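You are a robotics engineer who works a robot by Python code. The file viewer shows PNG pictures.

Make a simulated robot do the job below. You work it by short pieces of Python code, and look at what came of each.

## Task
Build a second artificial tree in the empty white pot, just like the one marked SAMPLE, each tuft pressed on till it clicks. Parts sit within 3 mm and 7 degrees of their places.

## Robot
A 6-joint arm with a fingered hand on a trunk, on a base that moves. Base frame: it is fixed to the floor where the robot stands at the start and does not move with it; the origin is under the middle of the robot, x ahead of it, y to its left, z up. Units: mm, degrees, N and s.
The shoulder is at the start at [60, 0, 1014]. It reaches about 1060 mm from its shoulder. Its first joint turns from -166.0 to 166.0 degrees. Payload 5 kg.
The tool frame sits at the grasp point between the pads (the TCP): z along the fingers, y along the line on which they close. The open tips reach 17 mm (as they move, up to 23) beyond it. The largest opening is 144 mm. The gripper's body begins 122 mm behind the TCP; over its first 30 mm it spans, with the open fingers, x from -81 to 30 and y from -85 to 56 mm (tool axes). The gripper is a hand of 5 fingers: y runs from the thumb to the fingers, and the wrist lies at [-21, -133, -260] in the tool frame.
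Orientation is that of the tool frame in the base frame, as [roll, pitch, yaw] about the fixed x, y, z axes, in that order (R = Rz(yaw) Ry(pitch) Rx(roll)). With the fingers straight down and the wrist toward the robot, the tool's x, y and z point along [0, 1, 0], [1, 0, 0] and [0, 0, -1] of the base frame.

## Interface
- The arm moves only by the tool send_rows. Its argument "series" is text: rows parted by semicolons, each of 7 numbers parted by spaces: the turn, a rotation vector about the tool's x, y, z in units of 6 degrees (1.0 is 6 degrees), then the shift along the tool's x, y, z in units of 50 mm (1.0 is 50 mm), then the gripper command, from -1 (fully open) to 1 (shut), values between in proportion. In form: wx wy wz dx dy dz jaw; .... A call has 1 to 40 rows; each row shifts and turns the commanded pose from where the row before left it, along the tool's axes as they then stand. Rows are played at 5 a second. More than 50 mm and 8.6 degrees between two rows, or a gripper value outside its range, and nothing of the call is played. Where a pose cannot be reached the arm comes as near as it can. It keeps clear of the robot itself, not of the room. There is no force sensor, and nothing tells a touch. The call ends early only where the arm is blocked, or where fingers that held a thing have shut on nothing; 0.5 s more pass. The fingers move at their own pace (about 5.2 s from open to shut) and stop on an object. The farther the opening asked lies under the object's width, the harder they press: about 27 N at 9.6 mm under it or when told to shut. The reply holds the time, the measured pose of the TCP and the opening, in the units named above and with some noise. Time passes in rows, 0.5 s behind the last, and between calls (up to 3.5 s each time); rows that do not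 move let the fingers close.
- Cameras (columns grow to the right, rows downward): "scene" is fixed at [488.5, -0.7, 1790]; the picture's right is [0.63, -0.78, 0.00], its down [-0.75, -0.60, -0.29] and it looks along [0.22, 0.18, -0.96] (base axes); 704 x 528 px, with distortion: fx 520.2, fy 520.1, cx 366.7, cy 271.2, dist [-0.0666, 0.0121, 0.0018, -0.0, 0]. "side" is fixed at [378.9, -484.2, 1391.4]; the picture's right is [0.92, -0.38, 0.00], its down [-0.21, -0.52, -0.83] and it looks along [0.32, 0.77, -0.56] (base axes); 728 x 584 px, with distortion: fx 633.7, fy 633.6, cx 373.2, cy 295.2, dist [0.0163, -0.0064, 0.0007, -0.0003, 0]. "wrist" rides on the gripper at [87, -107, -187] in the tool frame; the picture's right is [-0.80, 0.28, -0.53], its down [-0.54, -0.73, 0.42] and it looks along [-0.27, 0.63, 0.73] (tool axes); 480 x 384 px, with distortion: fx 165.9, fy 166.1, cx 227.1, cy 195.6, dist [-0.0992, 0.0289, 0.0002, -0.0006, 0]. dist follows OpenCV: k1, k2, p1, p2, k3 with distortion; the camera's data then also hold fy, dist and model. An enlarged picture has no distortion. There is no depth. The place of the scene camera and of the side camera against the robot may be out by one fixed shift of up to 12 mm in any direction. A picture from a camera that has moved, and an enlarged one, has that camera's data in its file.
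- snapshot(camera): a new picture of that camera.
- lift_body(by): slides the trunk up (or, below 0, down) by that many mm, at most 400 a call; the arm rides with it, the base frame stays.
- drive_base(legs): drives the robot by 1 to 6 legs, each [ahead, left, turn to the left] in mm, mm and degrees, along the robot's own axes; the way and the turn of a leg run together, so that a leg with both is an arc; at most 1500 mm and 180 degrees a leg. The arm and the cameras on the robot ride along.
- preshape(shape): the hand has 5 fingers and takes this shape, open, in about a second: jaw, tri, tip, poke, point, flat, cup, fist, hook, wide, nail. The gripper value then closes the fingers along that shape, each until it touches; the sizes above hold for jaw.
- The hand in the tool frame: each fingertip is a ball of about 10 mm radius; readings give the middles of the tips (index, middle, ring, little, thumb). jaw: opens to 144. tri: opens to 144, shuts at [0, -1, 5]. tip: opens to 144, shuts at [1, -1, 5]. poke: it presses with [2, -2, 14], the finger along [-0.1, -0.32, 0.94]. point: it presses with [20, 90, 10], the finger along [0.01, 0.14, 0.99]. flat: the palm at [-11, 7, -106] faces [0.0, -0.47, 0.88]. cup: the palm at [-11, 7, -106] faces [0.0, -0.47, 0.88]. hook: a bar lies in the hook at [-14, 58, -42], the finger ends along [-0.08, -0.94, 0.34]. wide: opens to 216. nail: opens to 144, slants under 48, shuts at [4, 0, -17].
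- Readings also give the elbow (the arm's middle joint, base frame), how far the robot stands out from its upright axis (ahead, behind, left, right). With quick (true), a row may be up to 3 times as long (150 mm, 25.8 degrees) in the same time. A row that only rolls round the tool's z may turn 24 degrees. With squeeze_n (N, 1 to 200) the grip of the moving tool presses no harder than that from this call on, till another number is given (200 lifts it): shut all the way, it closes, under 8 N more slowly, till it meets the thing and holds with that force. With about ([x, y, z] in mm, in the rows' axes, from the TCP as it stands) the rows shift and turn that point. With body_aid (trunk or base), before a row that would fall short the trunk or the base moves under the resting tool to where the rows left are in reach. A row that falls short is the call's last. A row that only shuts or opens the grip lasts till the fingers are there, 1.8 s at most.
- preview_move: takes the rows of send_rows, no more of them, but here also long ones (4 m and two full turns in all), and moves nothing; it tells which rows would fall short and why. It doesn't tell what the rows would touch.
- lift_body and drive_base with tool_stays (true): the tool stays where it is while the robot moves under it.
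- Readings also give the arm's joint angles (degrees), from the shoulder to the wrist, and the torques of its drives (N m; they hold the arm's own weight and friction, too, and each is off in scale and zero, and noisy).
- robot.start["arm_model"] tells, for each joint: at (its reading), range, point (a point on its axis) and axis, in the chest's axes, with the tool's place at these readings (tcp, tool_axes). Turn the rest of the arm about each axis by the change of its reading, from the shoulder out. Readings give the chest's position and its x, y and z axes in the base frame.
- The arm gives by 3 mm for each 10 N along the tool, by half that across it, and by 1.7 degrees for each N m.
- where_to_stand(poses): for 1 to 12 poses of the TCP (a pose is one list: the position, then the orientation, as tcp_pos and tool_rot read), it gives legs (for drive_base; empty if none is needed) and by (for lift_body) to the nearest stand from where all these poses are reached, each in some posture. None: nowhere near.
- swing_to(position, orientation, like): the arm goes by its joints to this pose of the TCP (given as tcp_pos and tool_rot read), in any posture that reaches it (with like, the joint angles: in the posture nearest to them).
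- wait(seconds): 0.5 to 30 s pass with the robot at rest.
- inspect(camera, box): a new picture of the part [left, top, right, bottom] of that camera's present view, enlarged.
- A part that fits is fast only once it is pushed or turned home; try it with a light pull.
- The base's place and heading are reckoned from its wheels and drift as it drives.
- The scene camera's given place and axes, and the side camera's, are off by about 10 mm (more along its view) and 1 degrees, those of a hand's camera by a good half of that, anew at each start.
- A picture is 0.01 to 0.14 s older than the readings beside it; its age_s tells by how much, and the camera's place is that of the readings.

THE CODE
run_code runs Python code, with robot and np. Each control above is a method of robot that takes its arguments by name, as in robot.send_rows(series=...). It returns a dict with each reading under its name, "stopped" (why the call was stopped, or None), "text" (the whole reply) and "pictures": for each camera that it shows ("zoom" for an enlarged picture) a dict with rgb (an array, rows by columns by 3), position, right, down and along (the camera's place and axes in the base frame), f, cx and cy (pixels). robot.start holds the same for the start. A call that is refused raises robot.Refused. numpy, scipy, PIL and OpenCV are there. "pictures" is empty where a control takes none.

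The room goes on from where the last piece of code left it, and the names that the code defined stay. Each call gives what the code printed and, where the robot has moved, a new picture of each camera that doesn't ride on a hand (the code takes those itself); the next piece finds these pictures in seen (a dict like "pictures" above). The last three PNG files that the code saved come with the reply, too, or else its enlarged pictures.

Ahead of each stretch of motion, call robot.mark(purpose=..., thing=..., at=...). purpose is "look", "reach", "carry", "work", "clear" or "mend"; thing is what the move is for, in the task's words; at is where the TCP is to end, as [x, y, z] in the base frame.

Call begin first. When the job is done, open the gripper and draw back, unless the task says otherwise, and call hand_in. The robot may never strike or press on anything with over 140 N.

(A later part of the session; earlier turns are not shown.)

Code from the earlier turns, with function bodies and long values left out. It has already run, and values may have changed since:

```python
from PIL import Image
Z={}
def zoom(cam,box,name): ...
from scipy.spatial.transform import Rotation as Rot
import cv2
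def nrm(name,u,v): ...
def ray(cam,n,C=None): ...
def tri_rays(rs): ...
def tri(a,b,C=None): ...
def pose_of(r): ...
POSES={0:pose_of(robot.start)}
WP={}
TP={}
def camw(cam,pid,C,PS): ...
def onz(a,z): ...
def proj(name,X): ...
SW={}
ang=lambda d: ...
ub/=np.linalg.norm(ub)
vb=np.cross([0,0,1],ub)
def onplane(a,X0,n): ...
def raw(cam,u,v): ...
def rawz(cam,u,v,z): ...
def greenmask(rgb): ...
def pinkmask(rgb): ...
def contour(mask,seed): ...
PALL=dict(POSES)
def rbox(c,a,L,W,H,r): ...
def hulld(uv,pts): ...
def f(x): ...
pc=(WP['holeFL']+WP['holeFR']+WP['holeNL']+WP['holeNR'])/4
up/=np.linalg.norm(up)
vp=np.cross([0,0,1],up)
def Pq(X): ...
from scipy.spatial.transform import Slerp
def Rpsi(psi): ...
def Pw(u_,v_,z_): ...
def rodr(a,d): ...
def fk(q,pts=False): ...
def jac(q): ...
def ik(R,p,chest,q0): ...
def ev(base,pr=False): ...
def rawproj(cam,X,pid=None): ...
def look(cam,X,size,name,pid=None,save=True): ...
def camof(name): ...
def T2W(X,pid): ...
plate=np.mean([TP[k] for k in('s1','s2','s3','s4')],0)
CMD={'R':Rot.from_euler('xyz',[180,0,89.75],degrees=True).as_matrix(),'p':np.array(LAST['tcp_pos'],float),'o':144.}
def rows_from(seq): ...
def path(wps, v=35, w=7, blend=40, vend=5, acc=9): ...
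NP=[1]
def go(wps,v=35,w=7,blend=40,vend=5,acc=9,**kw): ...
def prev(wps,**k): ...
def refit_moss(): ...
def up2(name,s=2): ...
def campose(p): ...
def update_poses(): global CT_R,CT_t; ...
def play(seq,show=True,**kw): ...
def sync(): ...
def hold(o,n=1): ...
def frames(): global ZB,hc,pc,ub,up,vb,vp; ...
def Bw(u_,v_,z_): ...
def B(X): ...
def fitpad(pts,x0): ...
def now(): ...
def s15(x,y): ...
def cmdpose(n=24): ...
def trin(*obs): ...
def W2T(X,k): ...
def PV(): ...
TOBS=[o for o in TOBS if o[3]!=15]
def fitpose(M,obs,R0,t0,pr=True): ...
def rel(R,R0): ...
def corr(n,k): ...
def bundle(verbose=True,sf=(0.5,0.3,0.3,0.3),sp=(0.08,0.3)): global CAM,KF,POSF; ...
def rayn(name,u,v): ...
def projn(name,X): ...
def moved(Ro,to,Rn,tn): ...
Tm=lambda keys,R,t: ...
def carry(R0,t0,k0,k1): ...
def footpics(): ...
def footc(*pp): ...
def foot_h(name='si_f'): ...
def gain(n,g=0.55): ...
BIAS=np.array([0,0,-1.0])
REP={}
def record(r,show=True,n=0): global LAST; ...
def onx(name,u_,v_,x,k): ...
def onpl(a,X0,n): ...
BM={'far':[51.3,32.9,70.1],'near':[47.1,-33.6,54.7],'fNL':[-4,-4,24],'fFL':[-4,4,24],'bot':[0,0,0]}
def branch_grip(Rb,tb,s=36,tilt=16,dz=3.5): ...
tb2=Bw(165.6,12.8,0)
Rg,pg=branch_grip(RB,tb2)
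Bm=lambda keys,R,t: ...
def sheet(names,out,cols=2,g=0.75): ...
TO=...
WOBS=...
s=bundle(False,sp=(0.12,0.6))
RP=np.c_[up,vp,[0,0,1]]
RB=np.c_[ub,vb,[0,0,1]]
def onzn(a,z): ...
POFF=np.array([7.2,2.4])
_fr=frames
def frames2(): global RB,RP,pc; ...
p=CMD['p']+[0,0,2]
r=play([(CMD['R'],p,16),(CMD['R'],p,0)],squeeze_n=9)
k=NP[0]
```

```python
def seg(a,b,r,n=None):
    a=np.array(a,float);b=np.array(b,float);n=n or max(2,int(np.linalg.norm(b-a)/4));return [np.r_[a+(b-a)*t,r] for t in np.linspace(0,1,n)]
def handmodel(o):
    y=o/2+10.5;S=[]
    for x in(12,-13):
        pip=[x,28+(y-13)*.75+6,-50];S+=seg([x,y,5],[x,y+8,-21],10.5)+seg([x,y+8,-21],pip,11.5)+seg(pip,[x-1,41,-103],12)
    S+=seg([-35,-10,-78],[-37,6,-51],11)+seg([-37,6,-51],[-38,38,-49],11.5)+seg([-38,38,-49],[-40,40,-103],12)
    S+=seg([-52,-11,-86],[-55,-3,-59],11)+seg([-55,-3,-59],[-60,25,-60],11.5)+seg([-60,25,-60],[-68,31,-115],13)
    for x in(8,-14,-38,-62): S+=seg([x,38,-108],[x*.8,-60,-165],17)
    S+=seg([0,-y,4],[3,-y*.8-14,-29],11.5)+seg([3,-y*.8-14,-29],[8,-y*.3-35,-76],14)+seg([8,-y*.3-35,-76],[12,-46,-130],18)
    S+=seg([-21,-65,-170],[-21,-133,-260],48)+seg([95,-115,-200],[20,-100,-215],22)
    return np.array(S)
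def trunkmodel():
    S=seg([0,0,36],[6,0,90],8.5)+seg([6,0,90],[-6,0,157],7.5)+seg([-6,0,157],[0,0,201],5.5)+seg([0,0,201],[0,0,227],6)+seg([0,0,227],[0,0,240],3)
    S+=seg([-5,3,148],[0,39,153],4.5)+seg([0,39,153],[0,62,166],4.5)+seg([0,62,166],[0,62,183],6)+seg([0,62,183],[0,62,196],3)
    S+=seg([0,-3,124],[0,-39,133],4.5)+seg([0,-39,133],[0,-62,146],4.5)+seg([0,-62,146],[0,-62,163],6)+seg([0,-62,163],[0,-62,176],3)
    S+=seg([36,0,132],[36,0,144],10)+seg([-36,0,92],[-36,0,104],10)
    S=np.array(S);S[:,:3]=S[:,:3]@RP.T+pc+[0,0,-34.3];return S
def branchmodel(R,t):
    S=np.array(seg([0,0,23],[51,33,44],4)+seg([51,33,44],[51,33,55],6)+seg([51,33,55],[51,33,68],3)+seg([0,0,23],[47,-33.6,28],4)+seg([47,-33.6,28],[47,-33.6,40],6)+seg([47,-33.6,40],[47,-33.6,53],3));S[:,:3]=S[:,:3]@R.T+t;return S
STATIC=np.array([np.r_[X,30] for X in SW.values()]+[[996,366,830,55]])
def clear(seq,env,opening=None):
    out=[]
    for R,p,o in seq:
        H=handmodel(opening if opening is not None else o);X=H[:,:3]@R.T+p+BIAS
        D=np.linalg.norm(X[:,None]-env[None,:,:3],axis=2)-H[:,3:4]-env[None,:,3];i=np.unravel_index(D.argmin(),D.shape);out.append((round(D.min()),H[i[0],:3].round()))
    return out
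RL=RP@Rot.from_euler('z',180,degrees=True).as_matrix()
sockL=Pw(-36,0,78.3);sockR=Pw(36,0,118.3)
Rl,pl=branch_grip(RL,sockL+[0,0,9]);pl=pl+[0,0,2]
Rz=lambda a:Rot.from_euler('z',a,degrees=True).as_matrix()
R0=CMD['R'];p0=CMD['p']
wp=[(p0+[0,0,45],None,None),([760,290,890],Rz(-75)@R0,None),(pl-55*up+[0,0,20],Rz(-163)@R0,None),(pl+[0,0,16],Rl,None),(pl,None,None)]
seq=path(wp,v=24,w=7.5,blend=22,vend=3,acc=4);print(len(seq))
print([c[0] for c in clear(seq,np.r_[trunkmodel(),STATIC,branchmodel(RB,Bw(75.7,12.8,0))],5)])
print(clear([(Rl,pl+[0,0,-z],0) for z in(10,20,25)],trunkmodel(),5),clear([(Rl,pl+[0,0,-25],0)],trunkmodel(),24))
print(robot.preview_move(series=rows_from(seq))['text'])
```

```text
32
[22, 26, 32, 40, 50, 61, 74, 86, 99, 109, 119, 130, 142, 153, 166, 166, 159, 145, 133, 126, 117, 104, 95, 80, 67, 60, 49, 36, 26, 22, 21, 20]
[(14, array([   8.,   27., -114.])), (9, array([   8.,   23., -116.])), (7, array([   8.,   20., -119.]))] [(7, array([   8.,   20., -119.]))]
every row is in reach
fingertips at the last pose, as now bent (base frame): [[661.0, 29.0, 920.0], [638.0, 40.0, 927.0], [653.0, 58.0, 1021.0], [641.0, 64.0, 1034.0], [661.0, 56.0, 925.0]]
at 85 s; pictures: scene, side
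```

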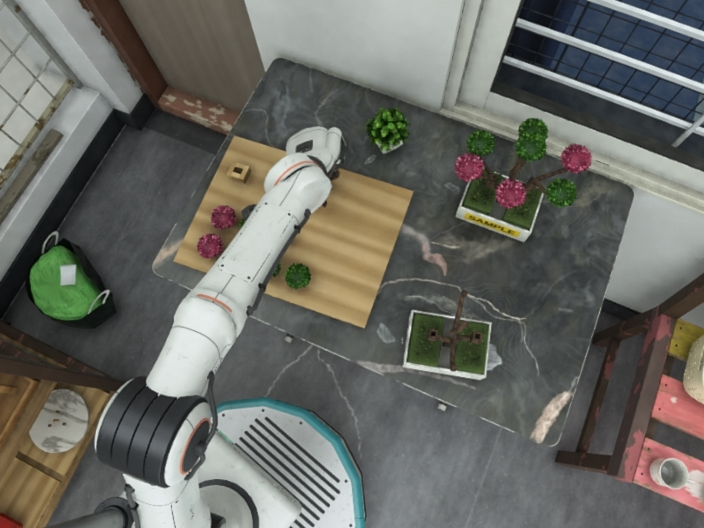

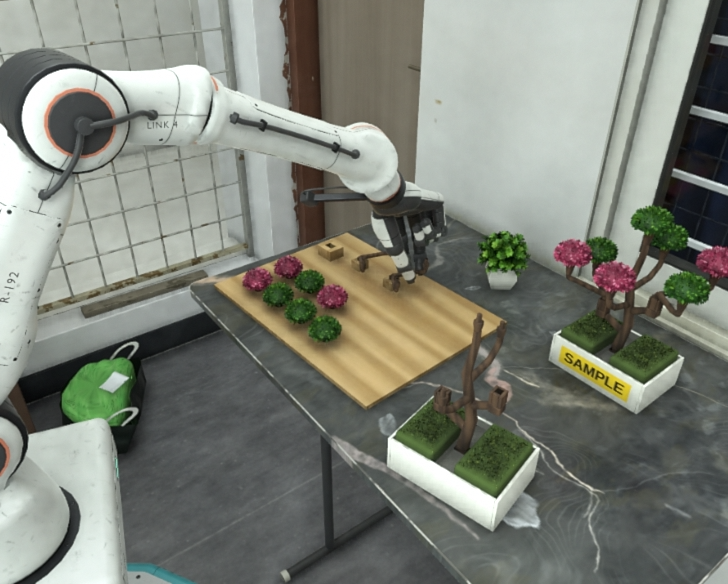

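```python
robot.mark(purpose='carry',thing='forked branch to the left socket',at=list(pl+[0,0,-25]))
r=play(seq+[seq[-1]]);print(r['fingertips'],r['joint angles'],r['chest position'])
k=NP[0]
look('wrist',T2W([25,-15,15],k),130,'wa',k);up2('wa');gain('wa',.7)
look('side',sockL-20*up+[0,0,35],160,'si_b');gain('si_b',.7);look('scene',sockL-15*up+[0,0,20],150,'sc_a')
tn=sockL+[0,0,9]
print(projn('wa',Bm(['far','near','fNL','fFL','bot'],RL,tn)+[sockL]),projn('si_b',Bm(['far','near','fNL','fFL'],RL,tn)))
```

```text
pose 44 t 93.2 rows 33 cmd [656.96  44.23 929.74] err [ 0.77  1.36 -2.49] rot err [0.1  0.33 0.1 ] open 4.1 tq [-1.31, -27.01, 0.61, -11.43, -1.66, -0.5, 0.06]
[[12.3, 12.2, 5.4], [-11.7, 12.1, 5.0], [-34.8, -6.1, -93.8], [-53.7, -7.2, -100.8], [0.5, -12.7, 4.4]] [-0.7, 26.2, 0.0, 72.1, -85.2, 145.4, 51.7] [103.5, 133.5, 904.6]
[[989.5  411.83]
 [609.47 664.14]
 [451.3  202.57]
 [490.18 181.72]
 [377.87 244.73]
 [342.16 253.85]] [[158.85 145.07]
 [346.63  70.08]
 [456.02 331.67]
 [436.09 350.14]]
at 93 s; pictures: scene, side, wa.png, si_b.png, sc_a.png
```

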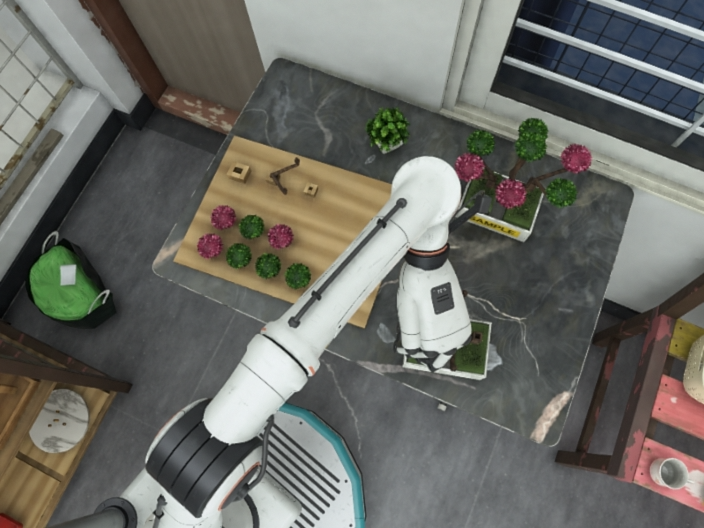

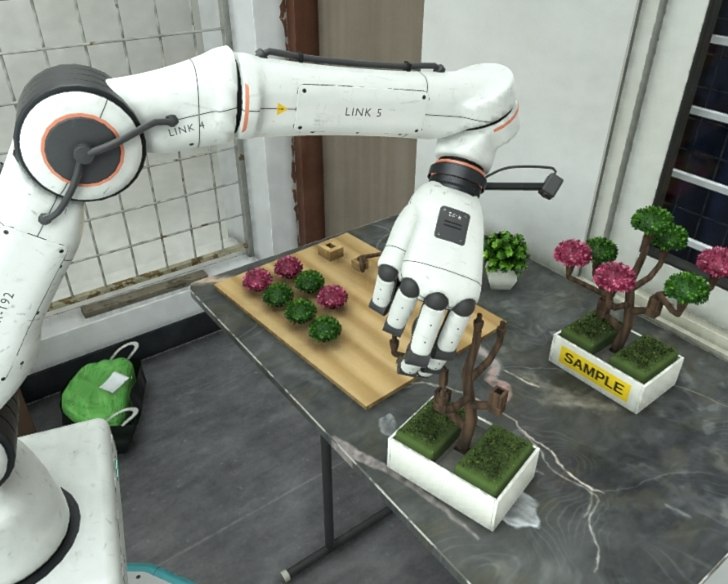

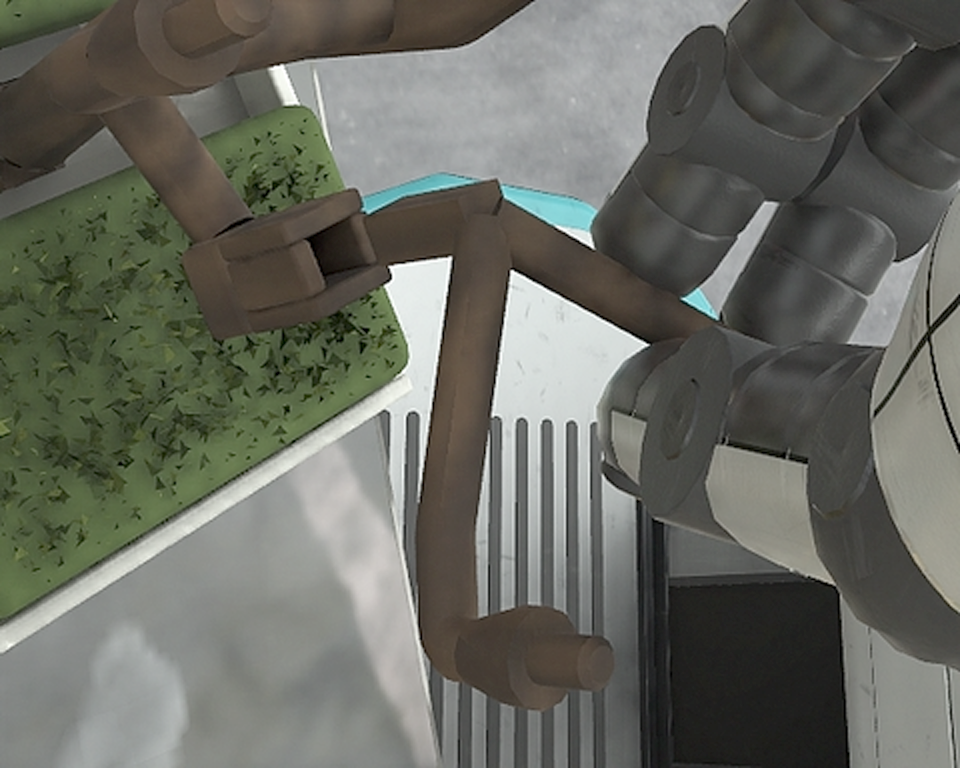

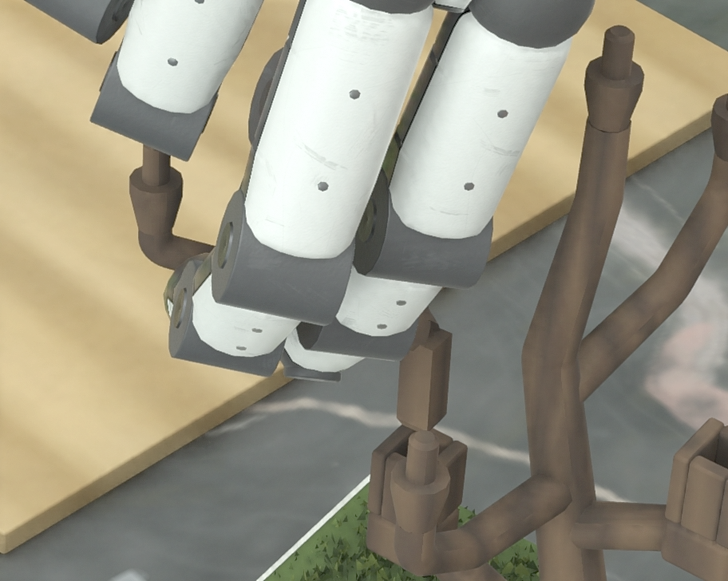

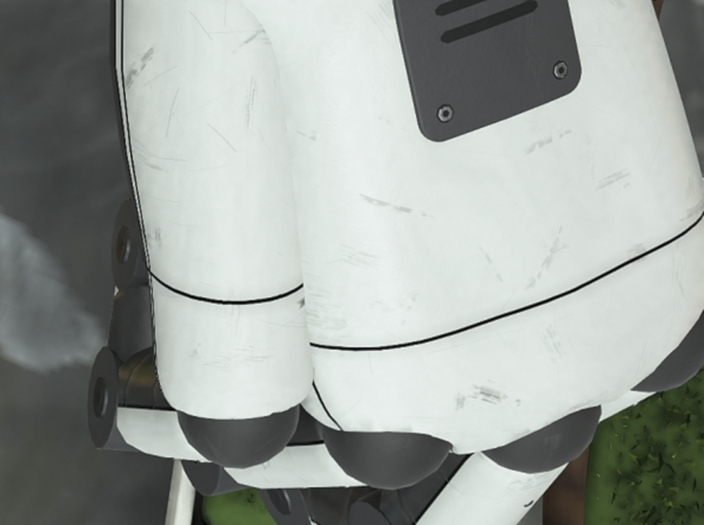

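```python
Z['w44']=Z['wa'];Z['si44']=Z['si_b']
look('scene',T2W(plate,k),90,'sc_pl44',save=False);look('side',T2W(plate,k),90,'si_pl44',save=False)
look('side',sockL+[0,0,12],60,'si_f',save=False);look('wrist',Pw(0,20,190),200,'w44b',k,save=False)
sheet(['sc_pl44','si_pl44','si_f','w44b'],'sheet')
for n in('sc_pl44','si_pl44'): print(projn(n,[T2W(TP[s_],k) for s_ in('s1','s2','s3','s4')]).ravel())
look('wrist',sockL+[0,0,12],70,'wf',k);up2('wf');gain('wf',.6)
print(projn('w44b',[WP['top42'],WP['back42'],WP['front42']]),projn('wf',[sockL]),projn('si_f',[sockL,WP['front42']]))
```

```text
cell 800 600
[402.49 137.09 440.73 354.87 286.72 412.99 248.22 194.23]
[453.75 222.62 411.01 425.17 227.91 368.05 275.11 165.13]
[[290.36 175.96]
 [129.41 236.89]
 [255.66 193.72]] [[392.12 410.08]] [[332.37 397.06]
 [342.31 383.6 ]]
at 93 s; pictures: sheet.png, wf.png
```

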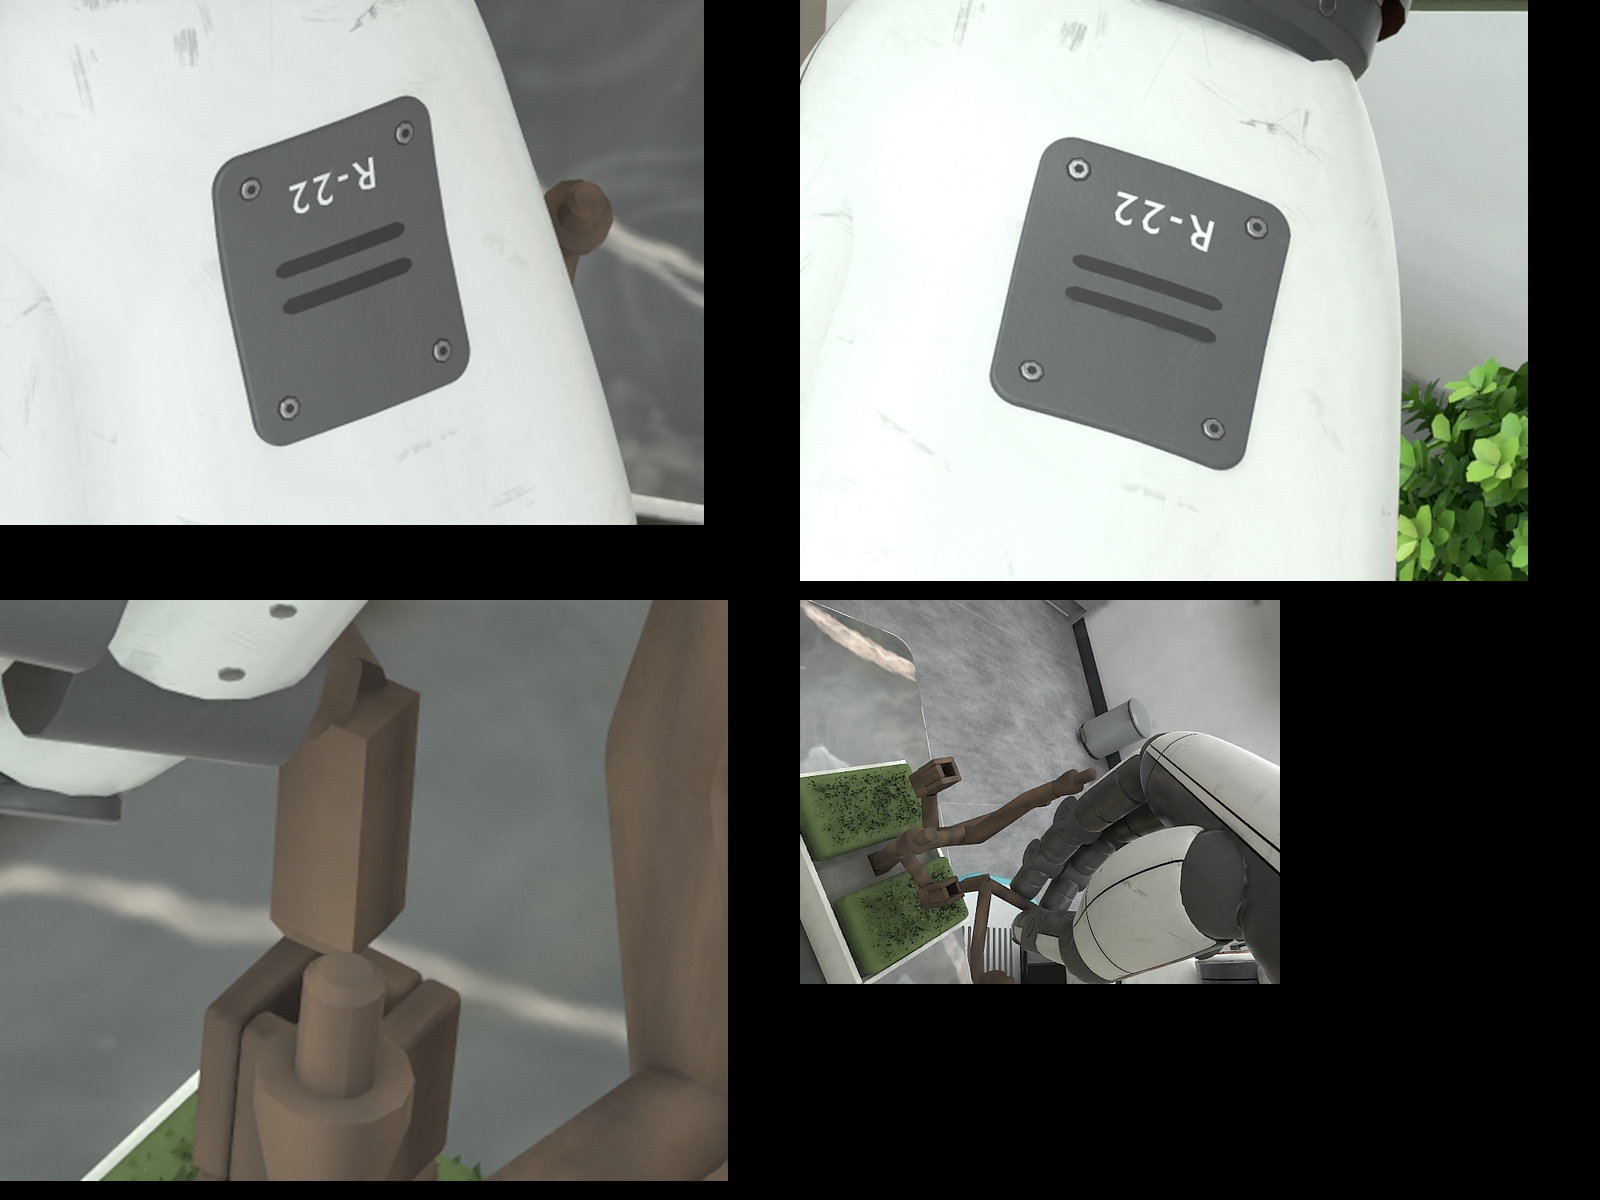

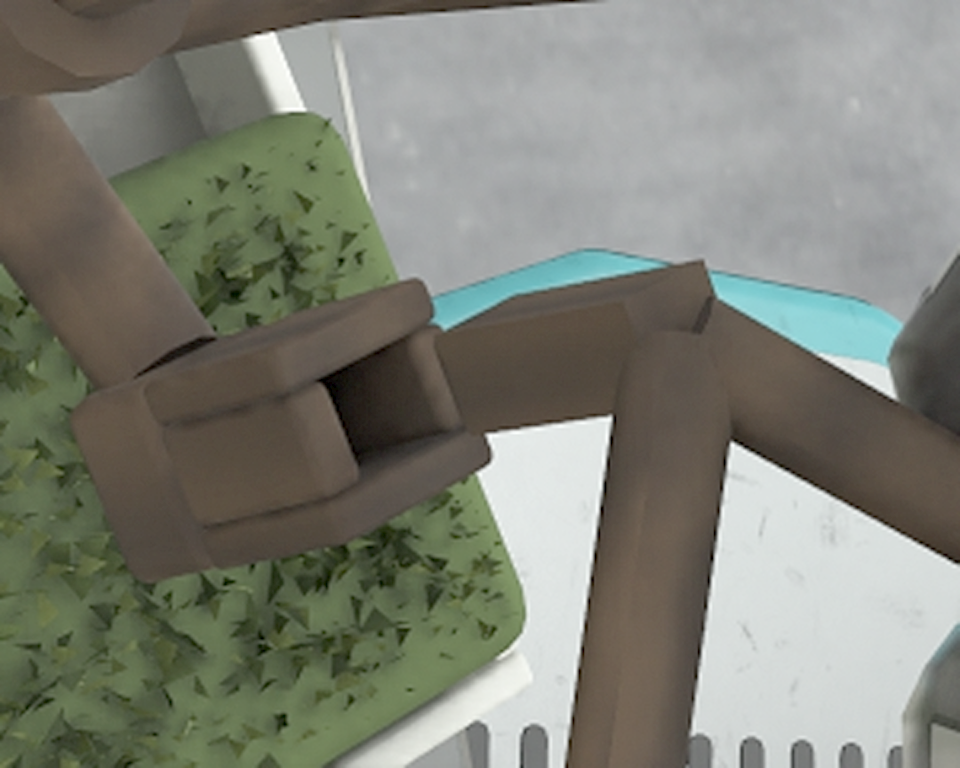

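```python
POSES[44]=(PALL[44][0],(PALL[44][1]+REP[44][1])/2)
for nm,a,b in [('s1',(404.5,132.5),(456.5,227.5)),('s2',(442.5,350.5),(413.5,428.5)),('s3',(289,408),(231.5,370.5)),('s4',(251,189.5),(278.5,168.5))]:
    TOBS+=[(nm,'scene',nrm('sc_pl44',*a),44),(nm,'side',nrm('si_pl44',*b),44)]
WOBS+=[('back42','wrist',nrm('w44',247,9),44),('sockL42','wrist',nrm('wf',385,407),44),('top42','wrist',nrm('w44b',291.5,174.5),44)]
s=bundle(False,sp=(0.15,0.7));frames2();print(s.cost,np.linalg.norm(WP['potFR']-WP['potFL']),POSF[44][1]-CMD['p'],rel(POSF[44][0],CMD['R']))
for kk in TO: print(kk,Pq(WP[kk+'42']))
BM.update({'bNL':[-4,-4,1.7],'bFL':[-4,4,1.7],'bFR':[4,4,1.7],'bNR':[4,-4,1.7],'cfar':[51.3,32.9,60.7],'cnear':[47.1,-33.6,45.3],'near':[47.1,-33.6,54.3],'far':[51.3,32.9,69.7]})
RL=RP@Rz(180);sockL=Pw(-36,0,78.3);sockR=Pw(36,0,118.3)
obs=[('fFL','si_f',367,138),('bFL','si_f',352,345),('fNL','si_f',419,91),('bNL','si_f',405,304),('bFR','si_f',270,317),('fNL','wf',625,301),('fFL','wf',703,260),('near','w44',596,662),('cfar','si44',156,180)]
Rb,tb=fitpose(BM,obs,RL,sockL+[0,0,9]);print(Pq(tb),np.degrees(Rot.from_matrix(RP.T@Rb@Rz(180)).as_rotvec()))
print(projn('wf',[Pw(-36+a,b,78.3) for a in(-4.25,4.25) for b in(-4.25,4.25)]),projn('si_f',[Pw(-36+a,b,78.3) for a in(-4.25,4.25) for b in(-4.25,4.25)]))
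```

```text
48.984262979659434 155.06664712166034 [ 0.19  0.48 -1.6 ] [-0.09 -0.11  0.02]
top [ -0.31  -0.16 206.7 ]
back [  0.01  61.52 163.19]
front [ -0.41 -62.26 142.95]
sockR [ 35.94  -1.51 119.18]
sockL [-35.96  -0.52  77.88]
ctop [ -0.24  -0.05 197.72]
cfront [ -0.54 -62.11 133.98]
res [('fFL', 'si_f', 0.19), ('bFL', 'si_f', 0.59), ('fNL', 'si_f', 0.35), ('bNL', 'si_f', 0.02), ('bFR', 'si_f', 0.45), ('fNL', 'wf', 0.29), ('fFL', 'wf', 0.15), ('near', 'w44', 0.42), ('cfar', 'si44', 0.68)]
[-35.66  -1.34  87.53] [-0.64 -1.19 -1.36]
[[448.55 436.65]
 [366.29 481.89]
 [407.27 335.33]
 [323.76 377.92]] [[262.99 402.01]
 [318.73 349.2 ]
 [348.59 445.59]
 [404.02 392.17]]
at 93 s; pictures: none, as the robot has not moved
```

```python
robot.mark(purpose='work',thing='forked branch into the left socket',at=list(CMD['p']+[0,0,-25]))
def halfway(Ra,Rb_,f): return Slerp([0,1],Rot.from_matrix([Ra,Rb_]))(f).as_matrix()
p,R=moved(Rb,tb,halfway(Rb,RL,.7),Pw(-35.9,-0.2,82))
r=play([(R,p+[0,0,z],0) for z in(3,0,-2.5,-5,-7,-9)]);print(r['fingertips'])
k=NP[0]
look('side',sockL+[0,0,12],60,'si_f');gain('si_f',.7)
look('wrist',sockL+[0,0,12],70,'wf',k);up2('wf');gain('wf',.6)
```

```text
pose 45 t 94.7 rows 6 cmd [657.58  43.81 915.49] err [1.81 0.11 1.07] rot err [0.03 0.04 0.04] open 3.8 tq [-0.76, -26.13, 0.46, -11.08, -1.55, -0.51, 0.07]
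[[12.3, 12.2, 5.4], [-11.7, 12.1, 5.0], [-34.8, -6.1, -93.8], [-53.7, -7.2, -100.8], [1.6, -12.5, 5.1]]
at 95 s; pictures: scene, side, si_f.png, wf.png
```

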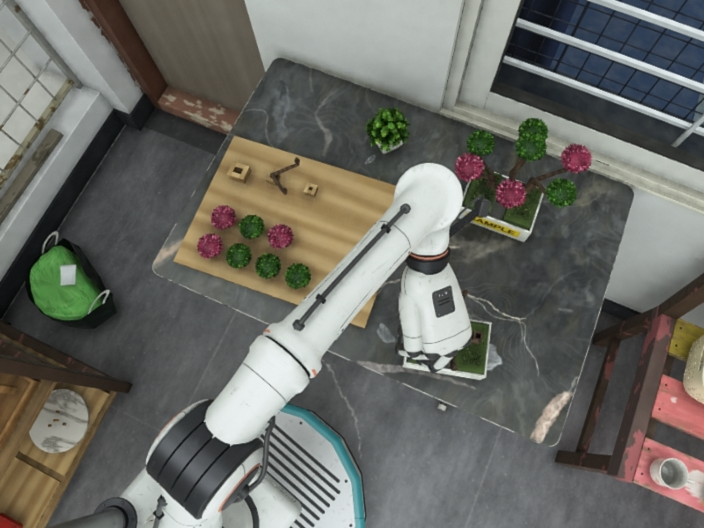

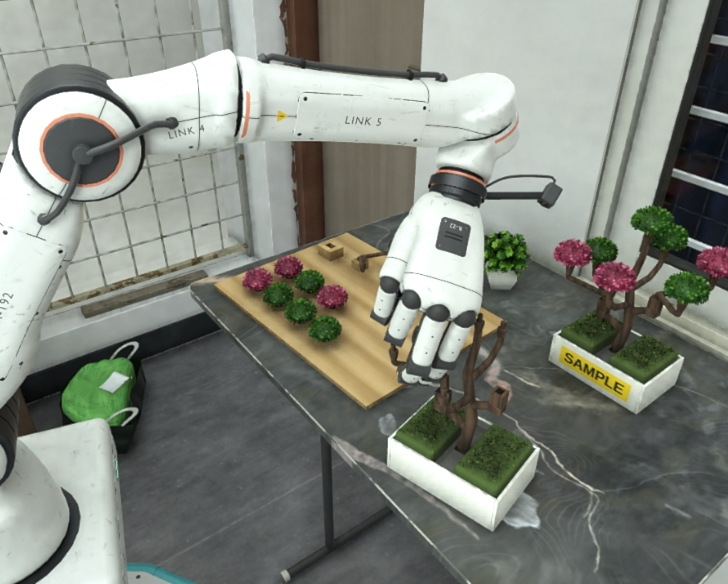

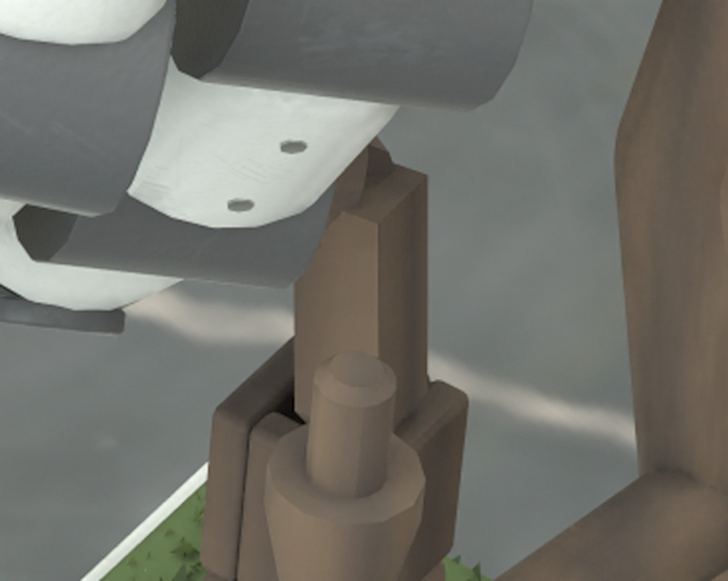

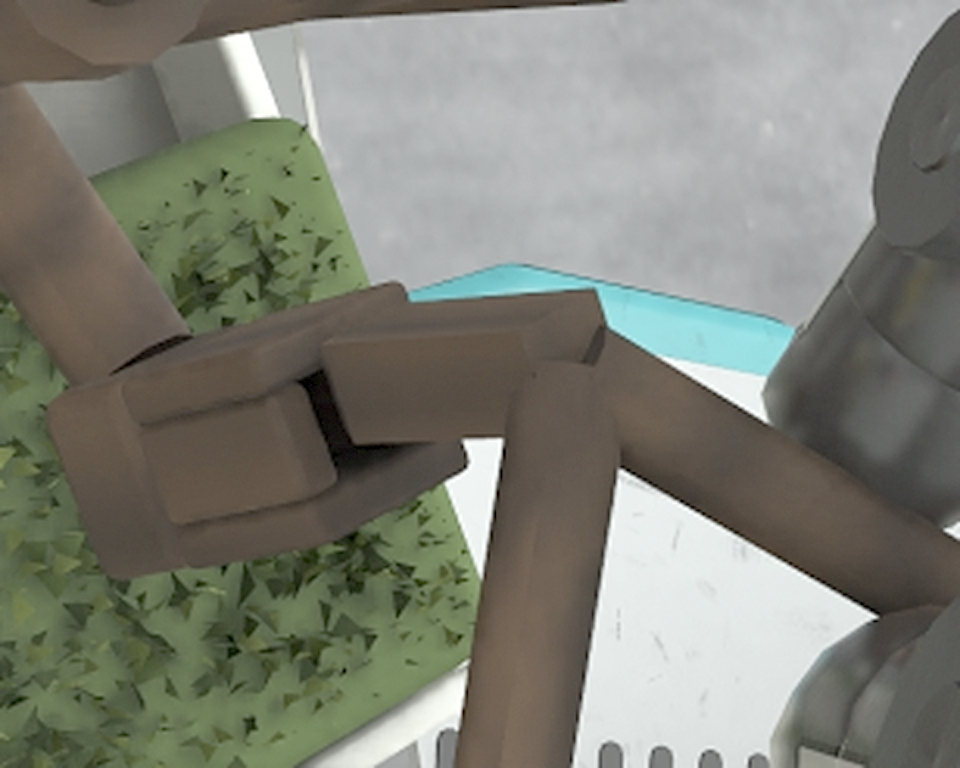

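```python
look('wrist',T2W([25,-15,15],k),130,'wa',k);up2('wa');gain('wa',.7)
look('side',sockL-20*up+[0,0,30],160,'si_b');gain('si_b',.7)
look('scene',T2W(plate,k),90,'sc_pl',save=False);look('side',T2W(plate,k),90,'si_pl',save=False)
def match(refname,pt,name,guess=None,h=18,R=60):
    A=cv2.cvtColor(Z[refname]['rgb'],cv2.COLOR_RGB2GRAY).astype(np.float32);Bi=cv2.cvtColor(Z[name]['rgb'],cv2.COLOR_RGB2GRAY).astype(np.float32)
    g=guess if guess is not None else pt
    T=cv2.getRectSubPix(A,(2*h+1,2*h+1),(float(pt[0]),float(pt[1])));S=cv2.getRectSubPix(Bi,(2*(h+R)+1,2*(h+R)+1),(float(g[0]),float(g[1])))
    M=cv2.matchTemplate(S,T,cv2.TM_CCOEFF_NORMED);j,i=np.unravel_index(M.argmax(),M.shape);sub=lambda a,b,c:0.5*(a-c)/(a-2*b+c)
    dx=sub(*M[j,i-1:i+2]) if 0<i<2*R else 0;dy=sub(*M[j-1:j+2,i]) if 0<j<2*R else 0
    return np.array([g[0]+i-R+dx,g[1]+j-R+dy]),M.max()
SCR={'s1':((404.5,132.5),(456.5,227.5)),'s2':((442.5,350.5),(413.5,428.5)),'s3':((289,408),(231.5,370.5)),'s4':((251,189.5),(278.5,168.5))}
def handpose44(k):
    look('scene',T2W(plate,k),90,'sc_pl',save=False);look('side',T2W(plate,k),90,'si_pl',save=False);oo=[]
    for nm,pp in SCR.items():
        for c,p_ in zip(('sc_pl','si_pl'),pp):
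            q_,sc_=match(c+'44',p_,c,projn(c,T2W(TP[nm],k))[0],R=35);oo.append((nm,c,*q_))
    R_,t_=fitpose(TP,oo,*PALL[k],pr=False);c0=R_@plate+t_;R2=halfway(PALL[k][0],R_,.5);POSF[k]=(R2,c0-R2@plate);print('hand vs cmd',POSF[k][1]-CMD['p'],rel(R_,CMD['R']))
plate=np.mean([TP[q] for q in SCR],0)
handpose44(k)
```

```text
hand vs cmd [-0.11 -0.32  1.09] [ 0.02 -0.22  0.02]
at 95 s; pictures: wa.png, si_b.png
```

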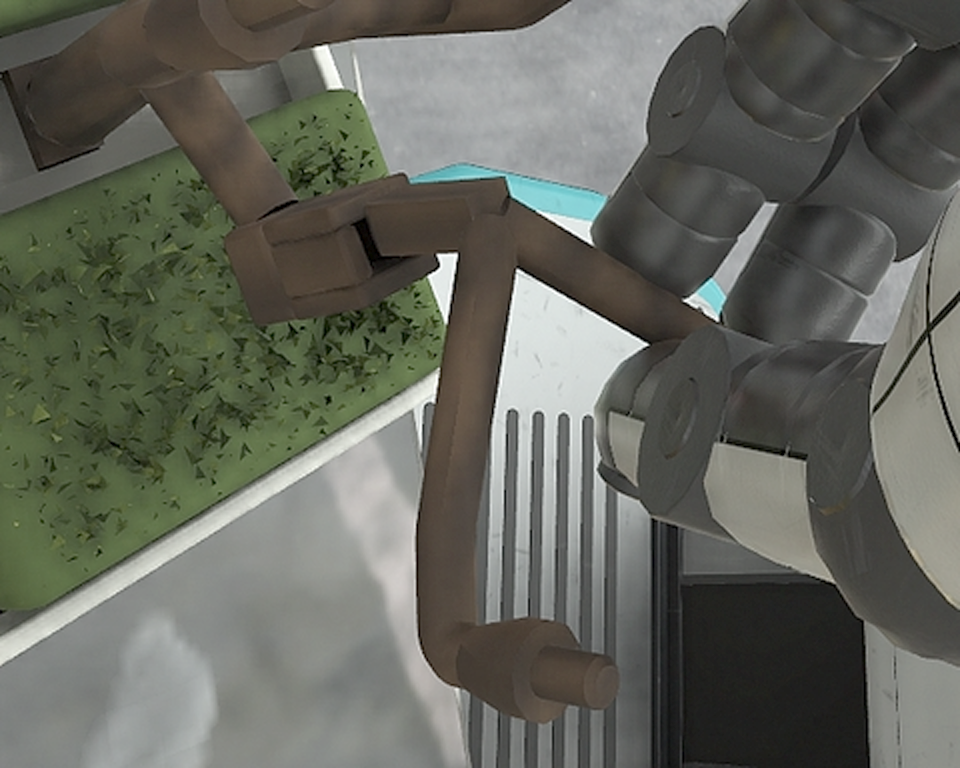

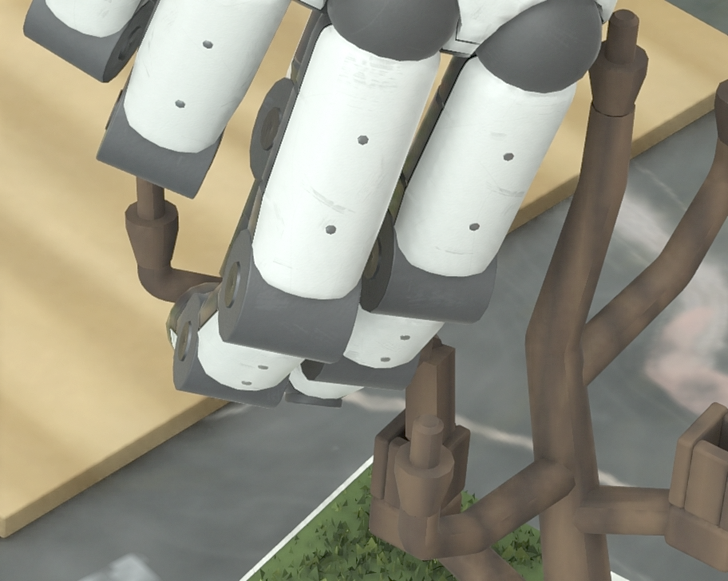

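```python
obs=[('fFL','si_f',378,222),('fNL','si_f',427,176),('bFR','si_f',295,410),('fNL','wf',522,332),('fFL','wf',597,289),('bNL','wf',324,342),('bNR','wf',354,444),('near','wa',600,681),('cfar','si_b',151,212)]
Rb,tb=fitpose(BM,obs,RL,sockL);print(Pq(tb),np.degrees(Rot.from_matrix(RP.T@Rb@Rz(180)).as_rotvec()))
X,e=trin(('si_f',341,404),('wf',358,407));print(Pq(X),e)
print(projn('si_b',[WP['top42'],WP['front42']]),projn('si_f',WP['front42']))
print(W2T(WP['top42'],k))
```

```text
res [('fFL', 'si_f', 0.23), ('fNL', 'si_f', 0.2), ('bFR', 'si_f', 0.29), ('fNL', 'wf', 0.6), ('fFL', 'wf', 0.52), ('bNL', 'wf', 0.3), ('bNR', 'wf', 0.2), ('near', 'wa', 0.42), ('cfar', 'si_b', 0.35)]
[-33.11  -0.66  78.32] [-1.05 -4.82  1.56]
[-35.28   0.33  77.62] 0.270307508315215
[[618.95  19.9 ]
 [423.3  426.08]] [[342.01 383.65]]
[  35.26   18.52 -107.57]
at 95 s; pictures: none, as the robot has not moved
```

```python
robot.mark(purpose='mend',thing='forked branch into the left socket',at=list(CMD['p']+[0,0,-12]))
p0=CMD['p'].copy();d=-2.6*up+0.7*vp
r=play([(CMD['R'],p0+d*f+[0,0,z],0) for f,z in((.15,1.2),(.45,1.8),(.75,2),(1,2))]);print(r['fingertips'])
k=NP[0];handpose44(k)
def brpics(sock,k):
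    look('side',sock+[0,0,12],60,'si_f');gain('si_f',.7)
    look('wrist',sock+[0,0,12],70,'wf',k);up2('wf');gain('wf',.6)
    look('wrist',T2W([25,-15,15],k),130,'wa',k);up2('wa');gain('wa',.7)
brpics(sockL,k)
```

```text
pose 46 t 95.8 rows 4 cmd [656.92  46.42 917.49] err [ 1.17  0.06 -0.5 ] rot err [ 0.1   0.14 -0.01] open 3.8 tq [-1.23, -25.81, 0.64, -11.94, -1.68, -0.23, -0.06]
[[12.3, 12.2, 5.4], [-11.7, 12.1, 5.0], [-34.8, -6.1, -93.8], [-53.7, -7.2, -100.8], [1.6, -12.5, 5.1]]
hand vs cmd [ 0.13 -0.86  0.1 ] [ 0.1  -0.22 -0.04]
at 96 s; pictures: scene, side, si_f.png, wf.png, wa.png
```

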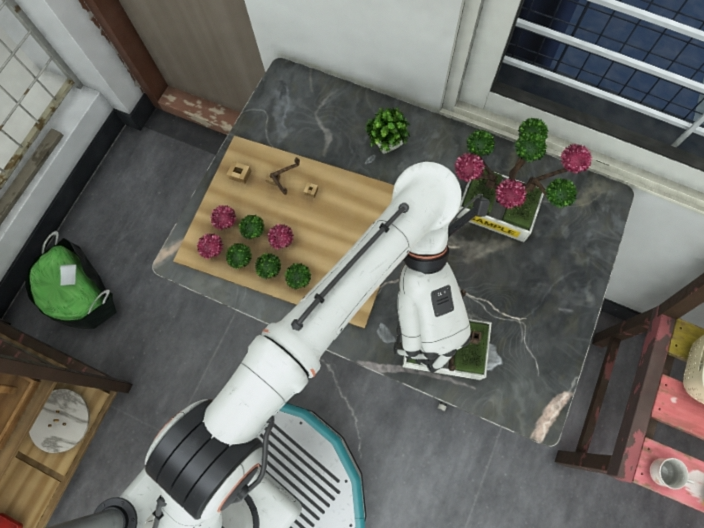

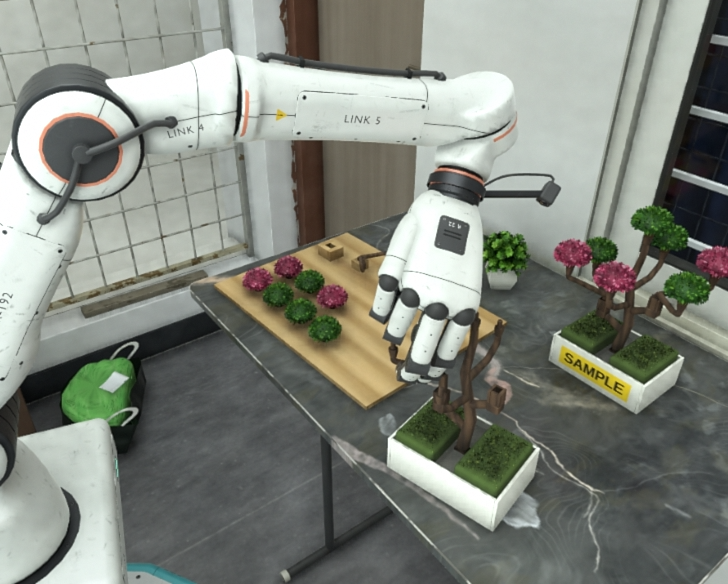

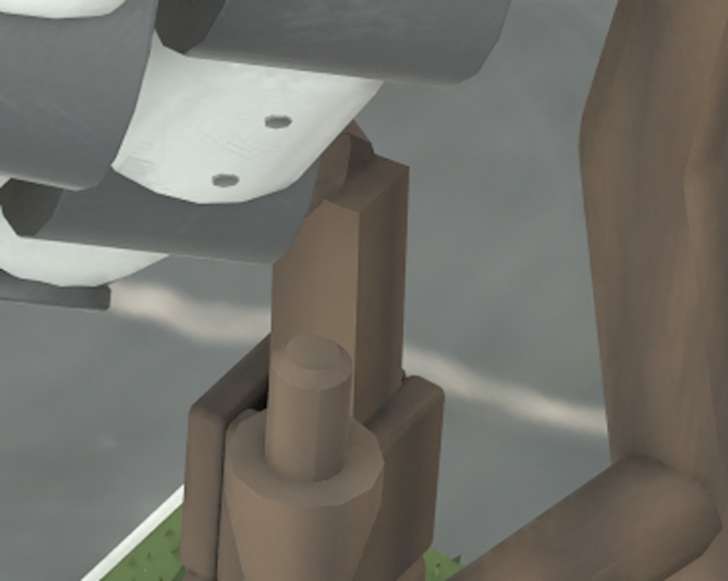

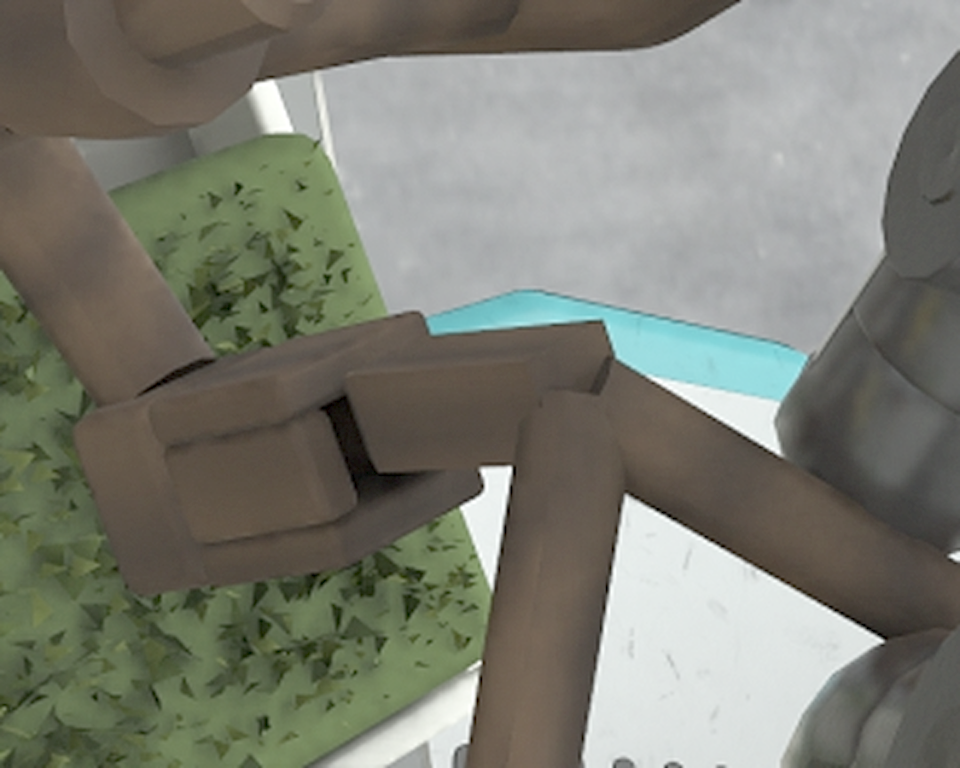

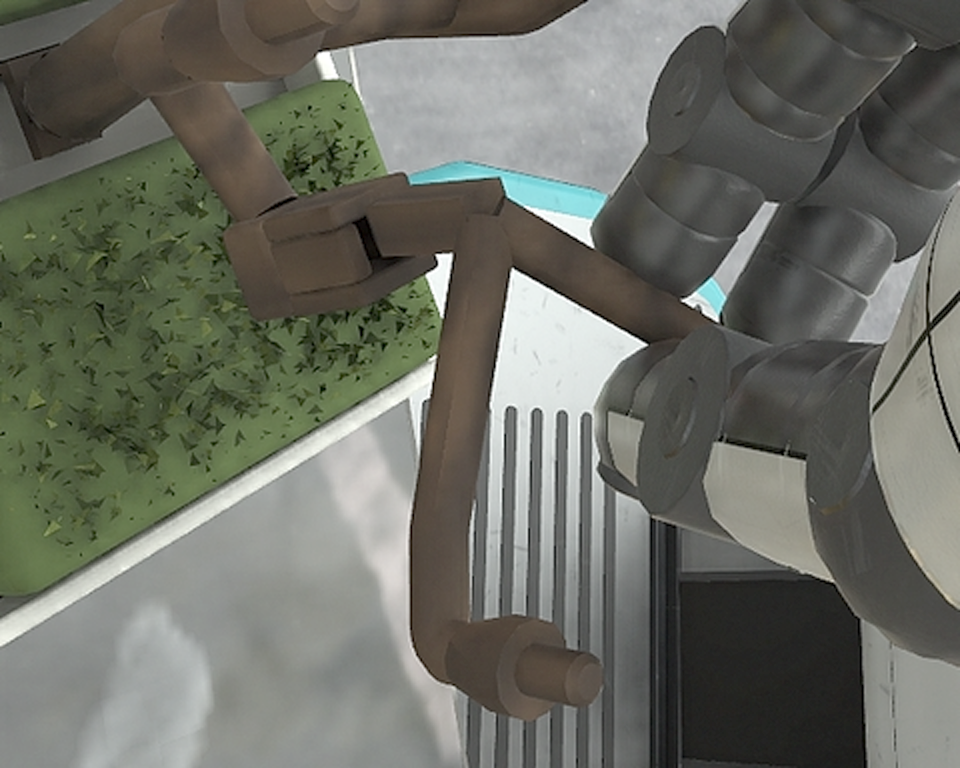

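```python
p0=CMD['p'].copy();d=-2.2*up+1.0*vp
r=play([(CMD['R'],p0+d*f+[0,0,z],0) for f,z in((.3,.5),(.65,.7),(1,.7))]);print(r['fingertips'])
k=NP[0];handpose44(k)
brpics(sockL,k)
```

```text
pose 47 t 96.9 rows 3 cmd [656.71  48.83 918.19] err [ 0.14  0.18 -1.33] rot err [ 0.16  0.17 -0.01] open 3.8 tq [-1.53, -26.71, 0.24, -11.8, -1.52, -0.37, 0.01]
[[12.3, 12.2, 5.4], [-11.7, 12.1, 5.0], [-34.8, -6.1, -93.8], [-53.7, -7.2, -100.8], [1.6, -12.5, 5.1]]
hand vs cmd [-0.86 -0.06 -0.66] [ 0.03 -0.19  0.03]
at 97 s; pictures: scene, side, si_f.png, wf.png, wa.png
```

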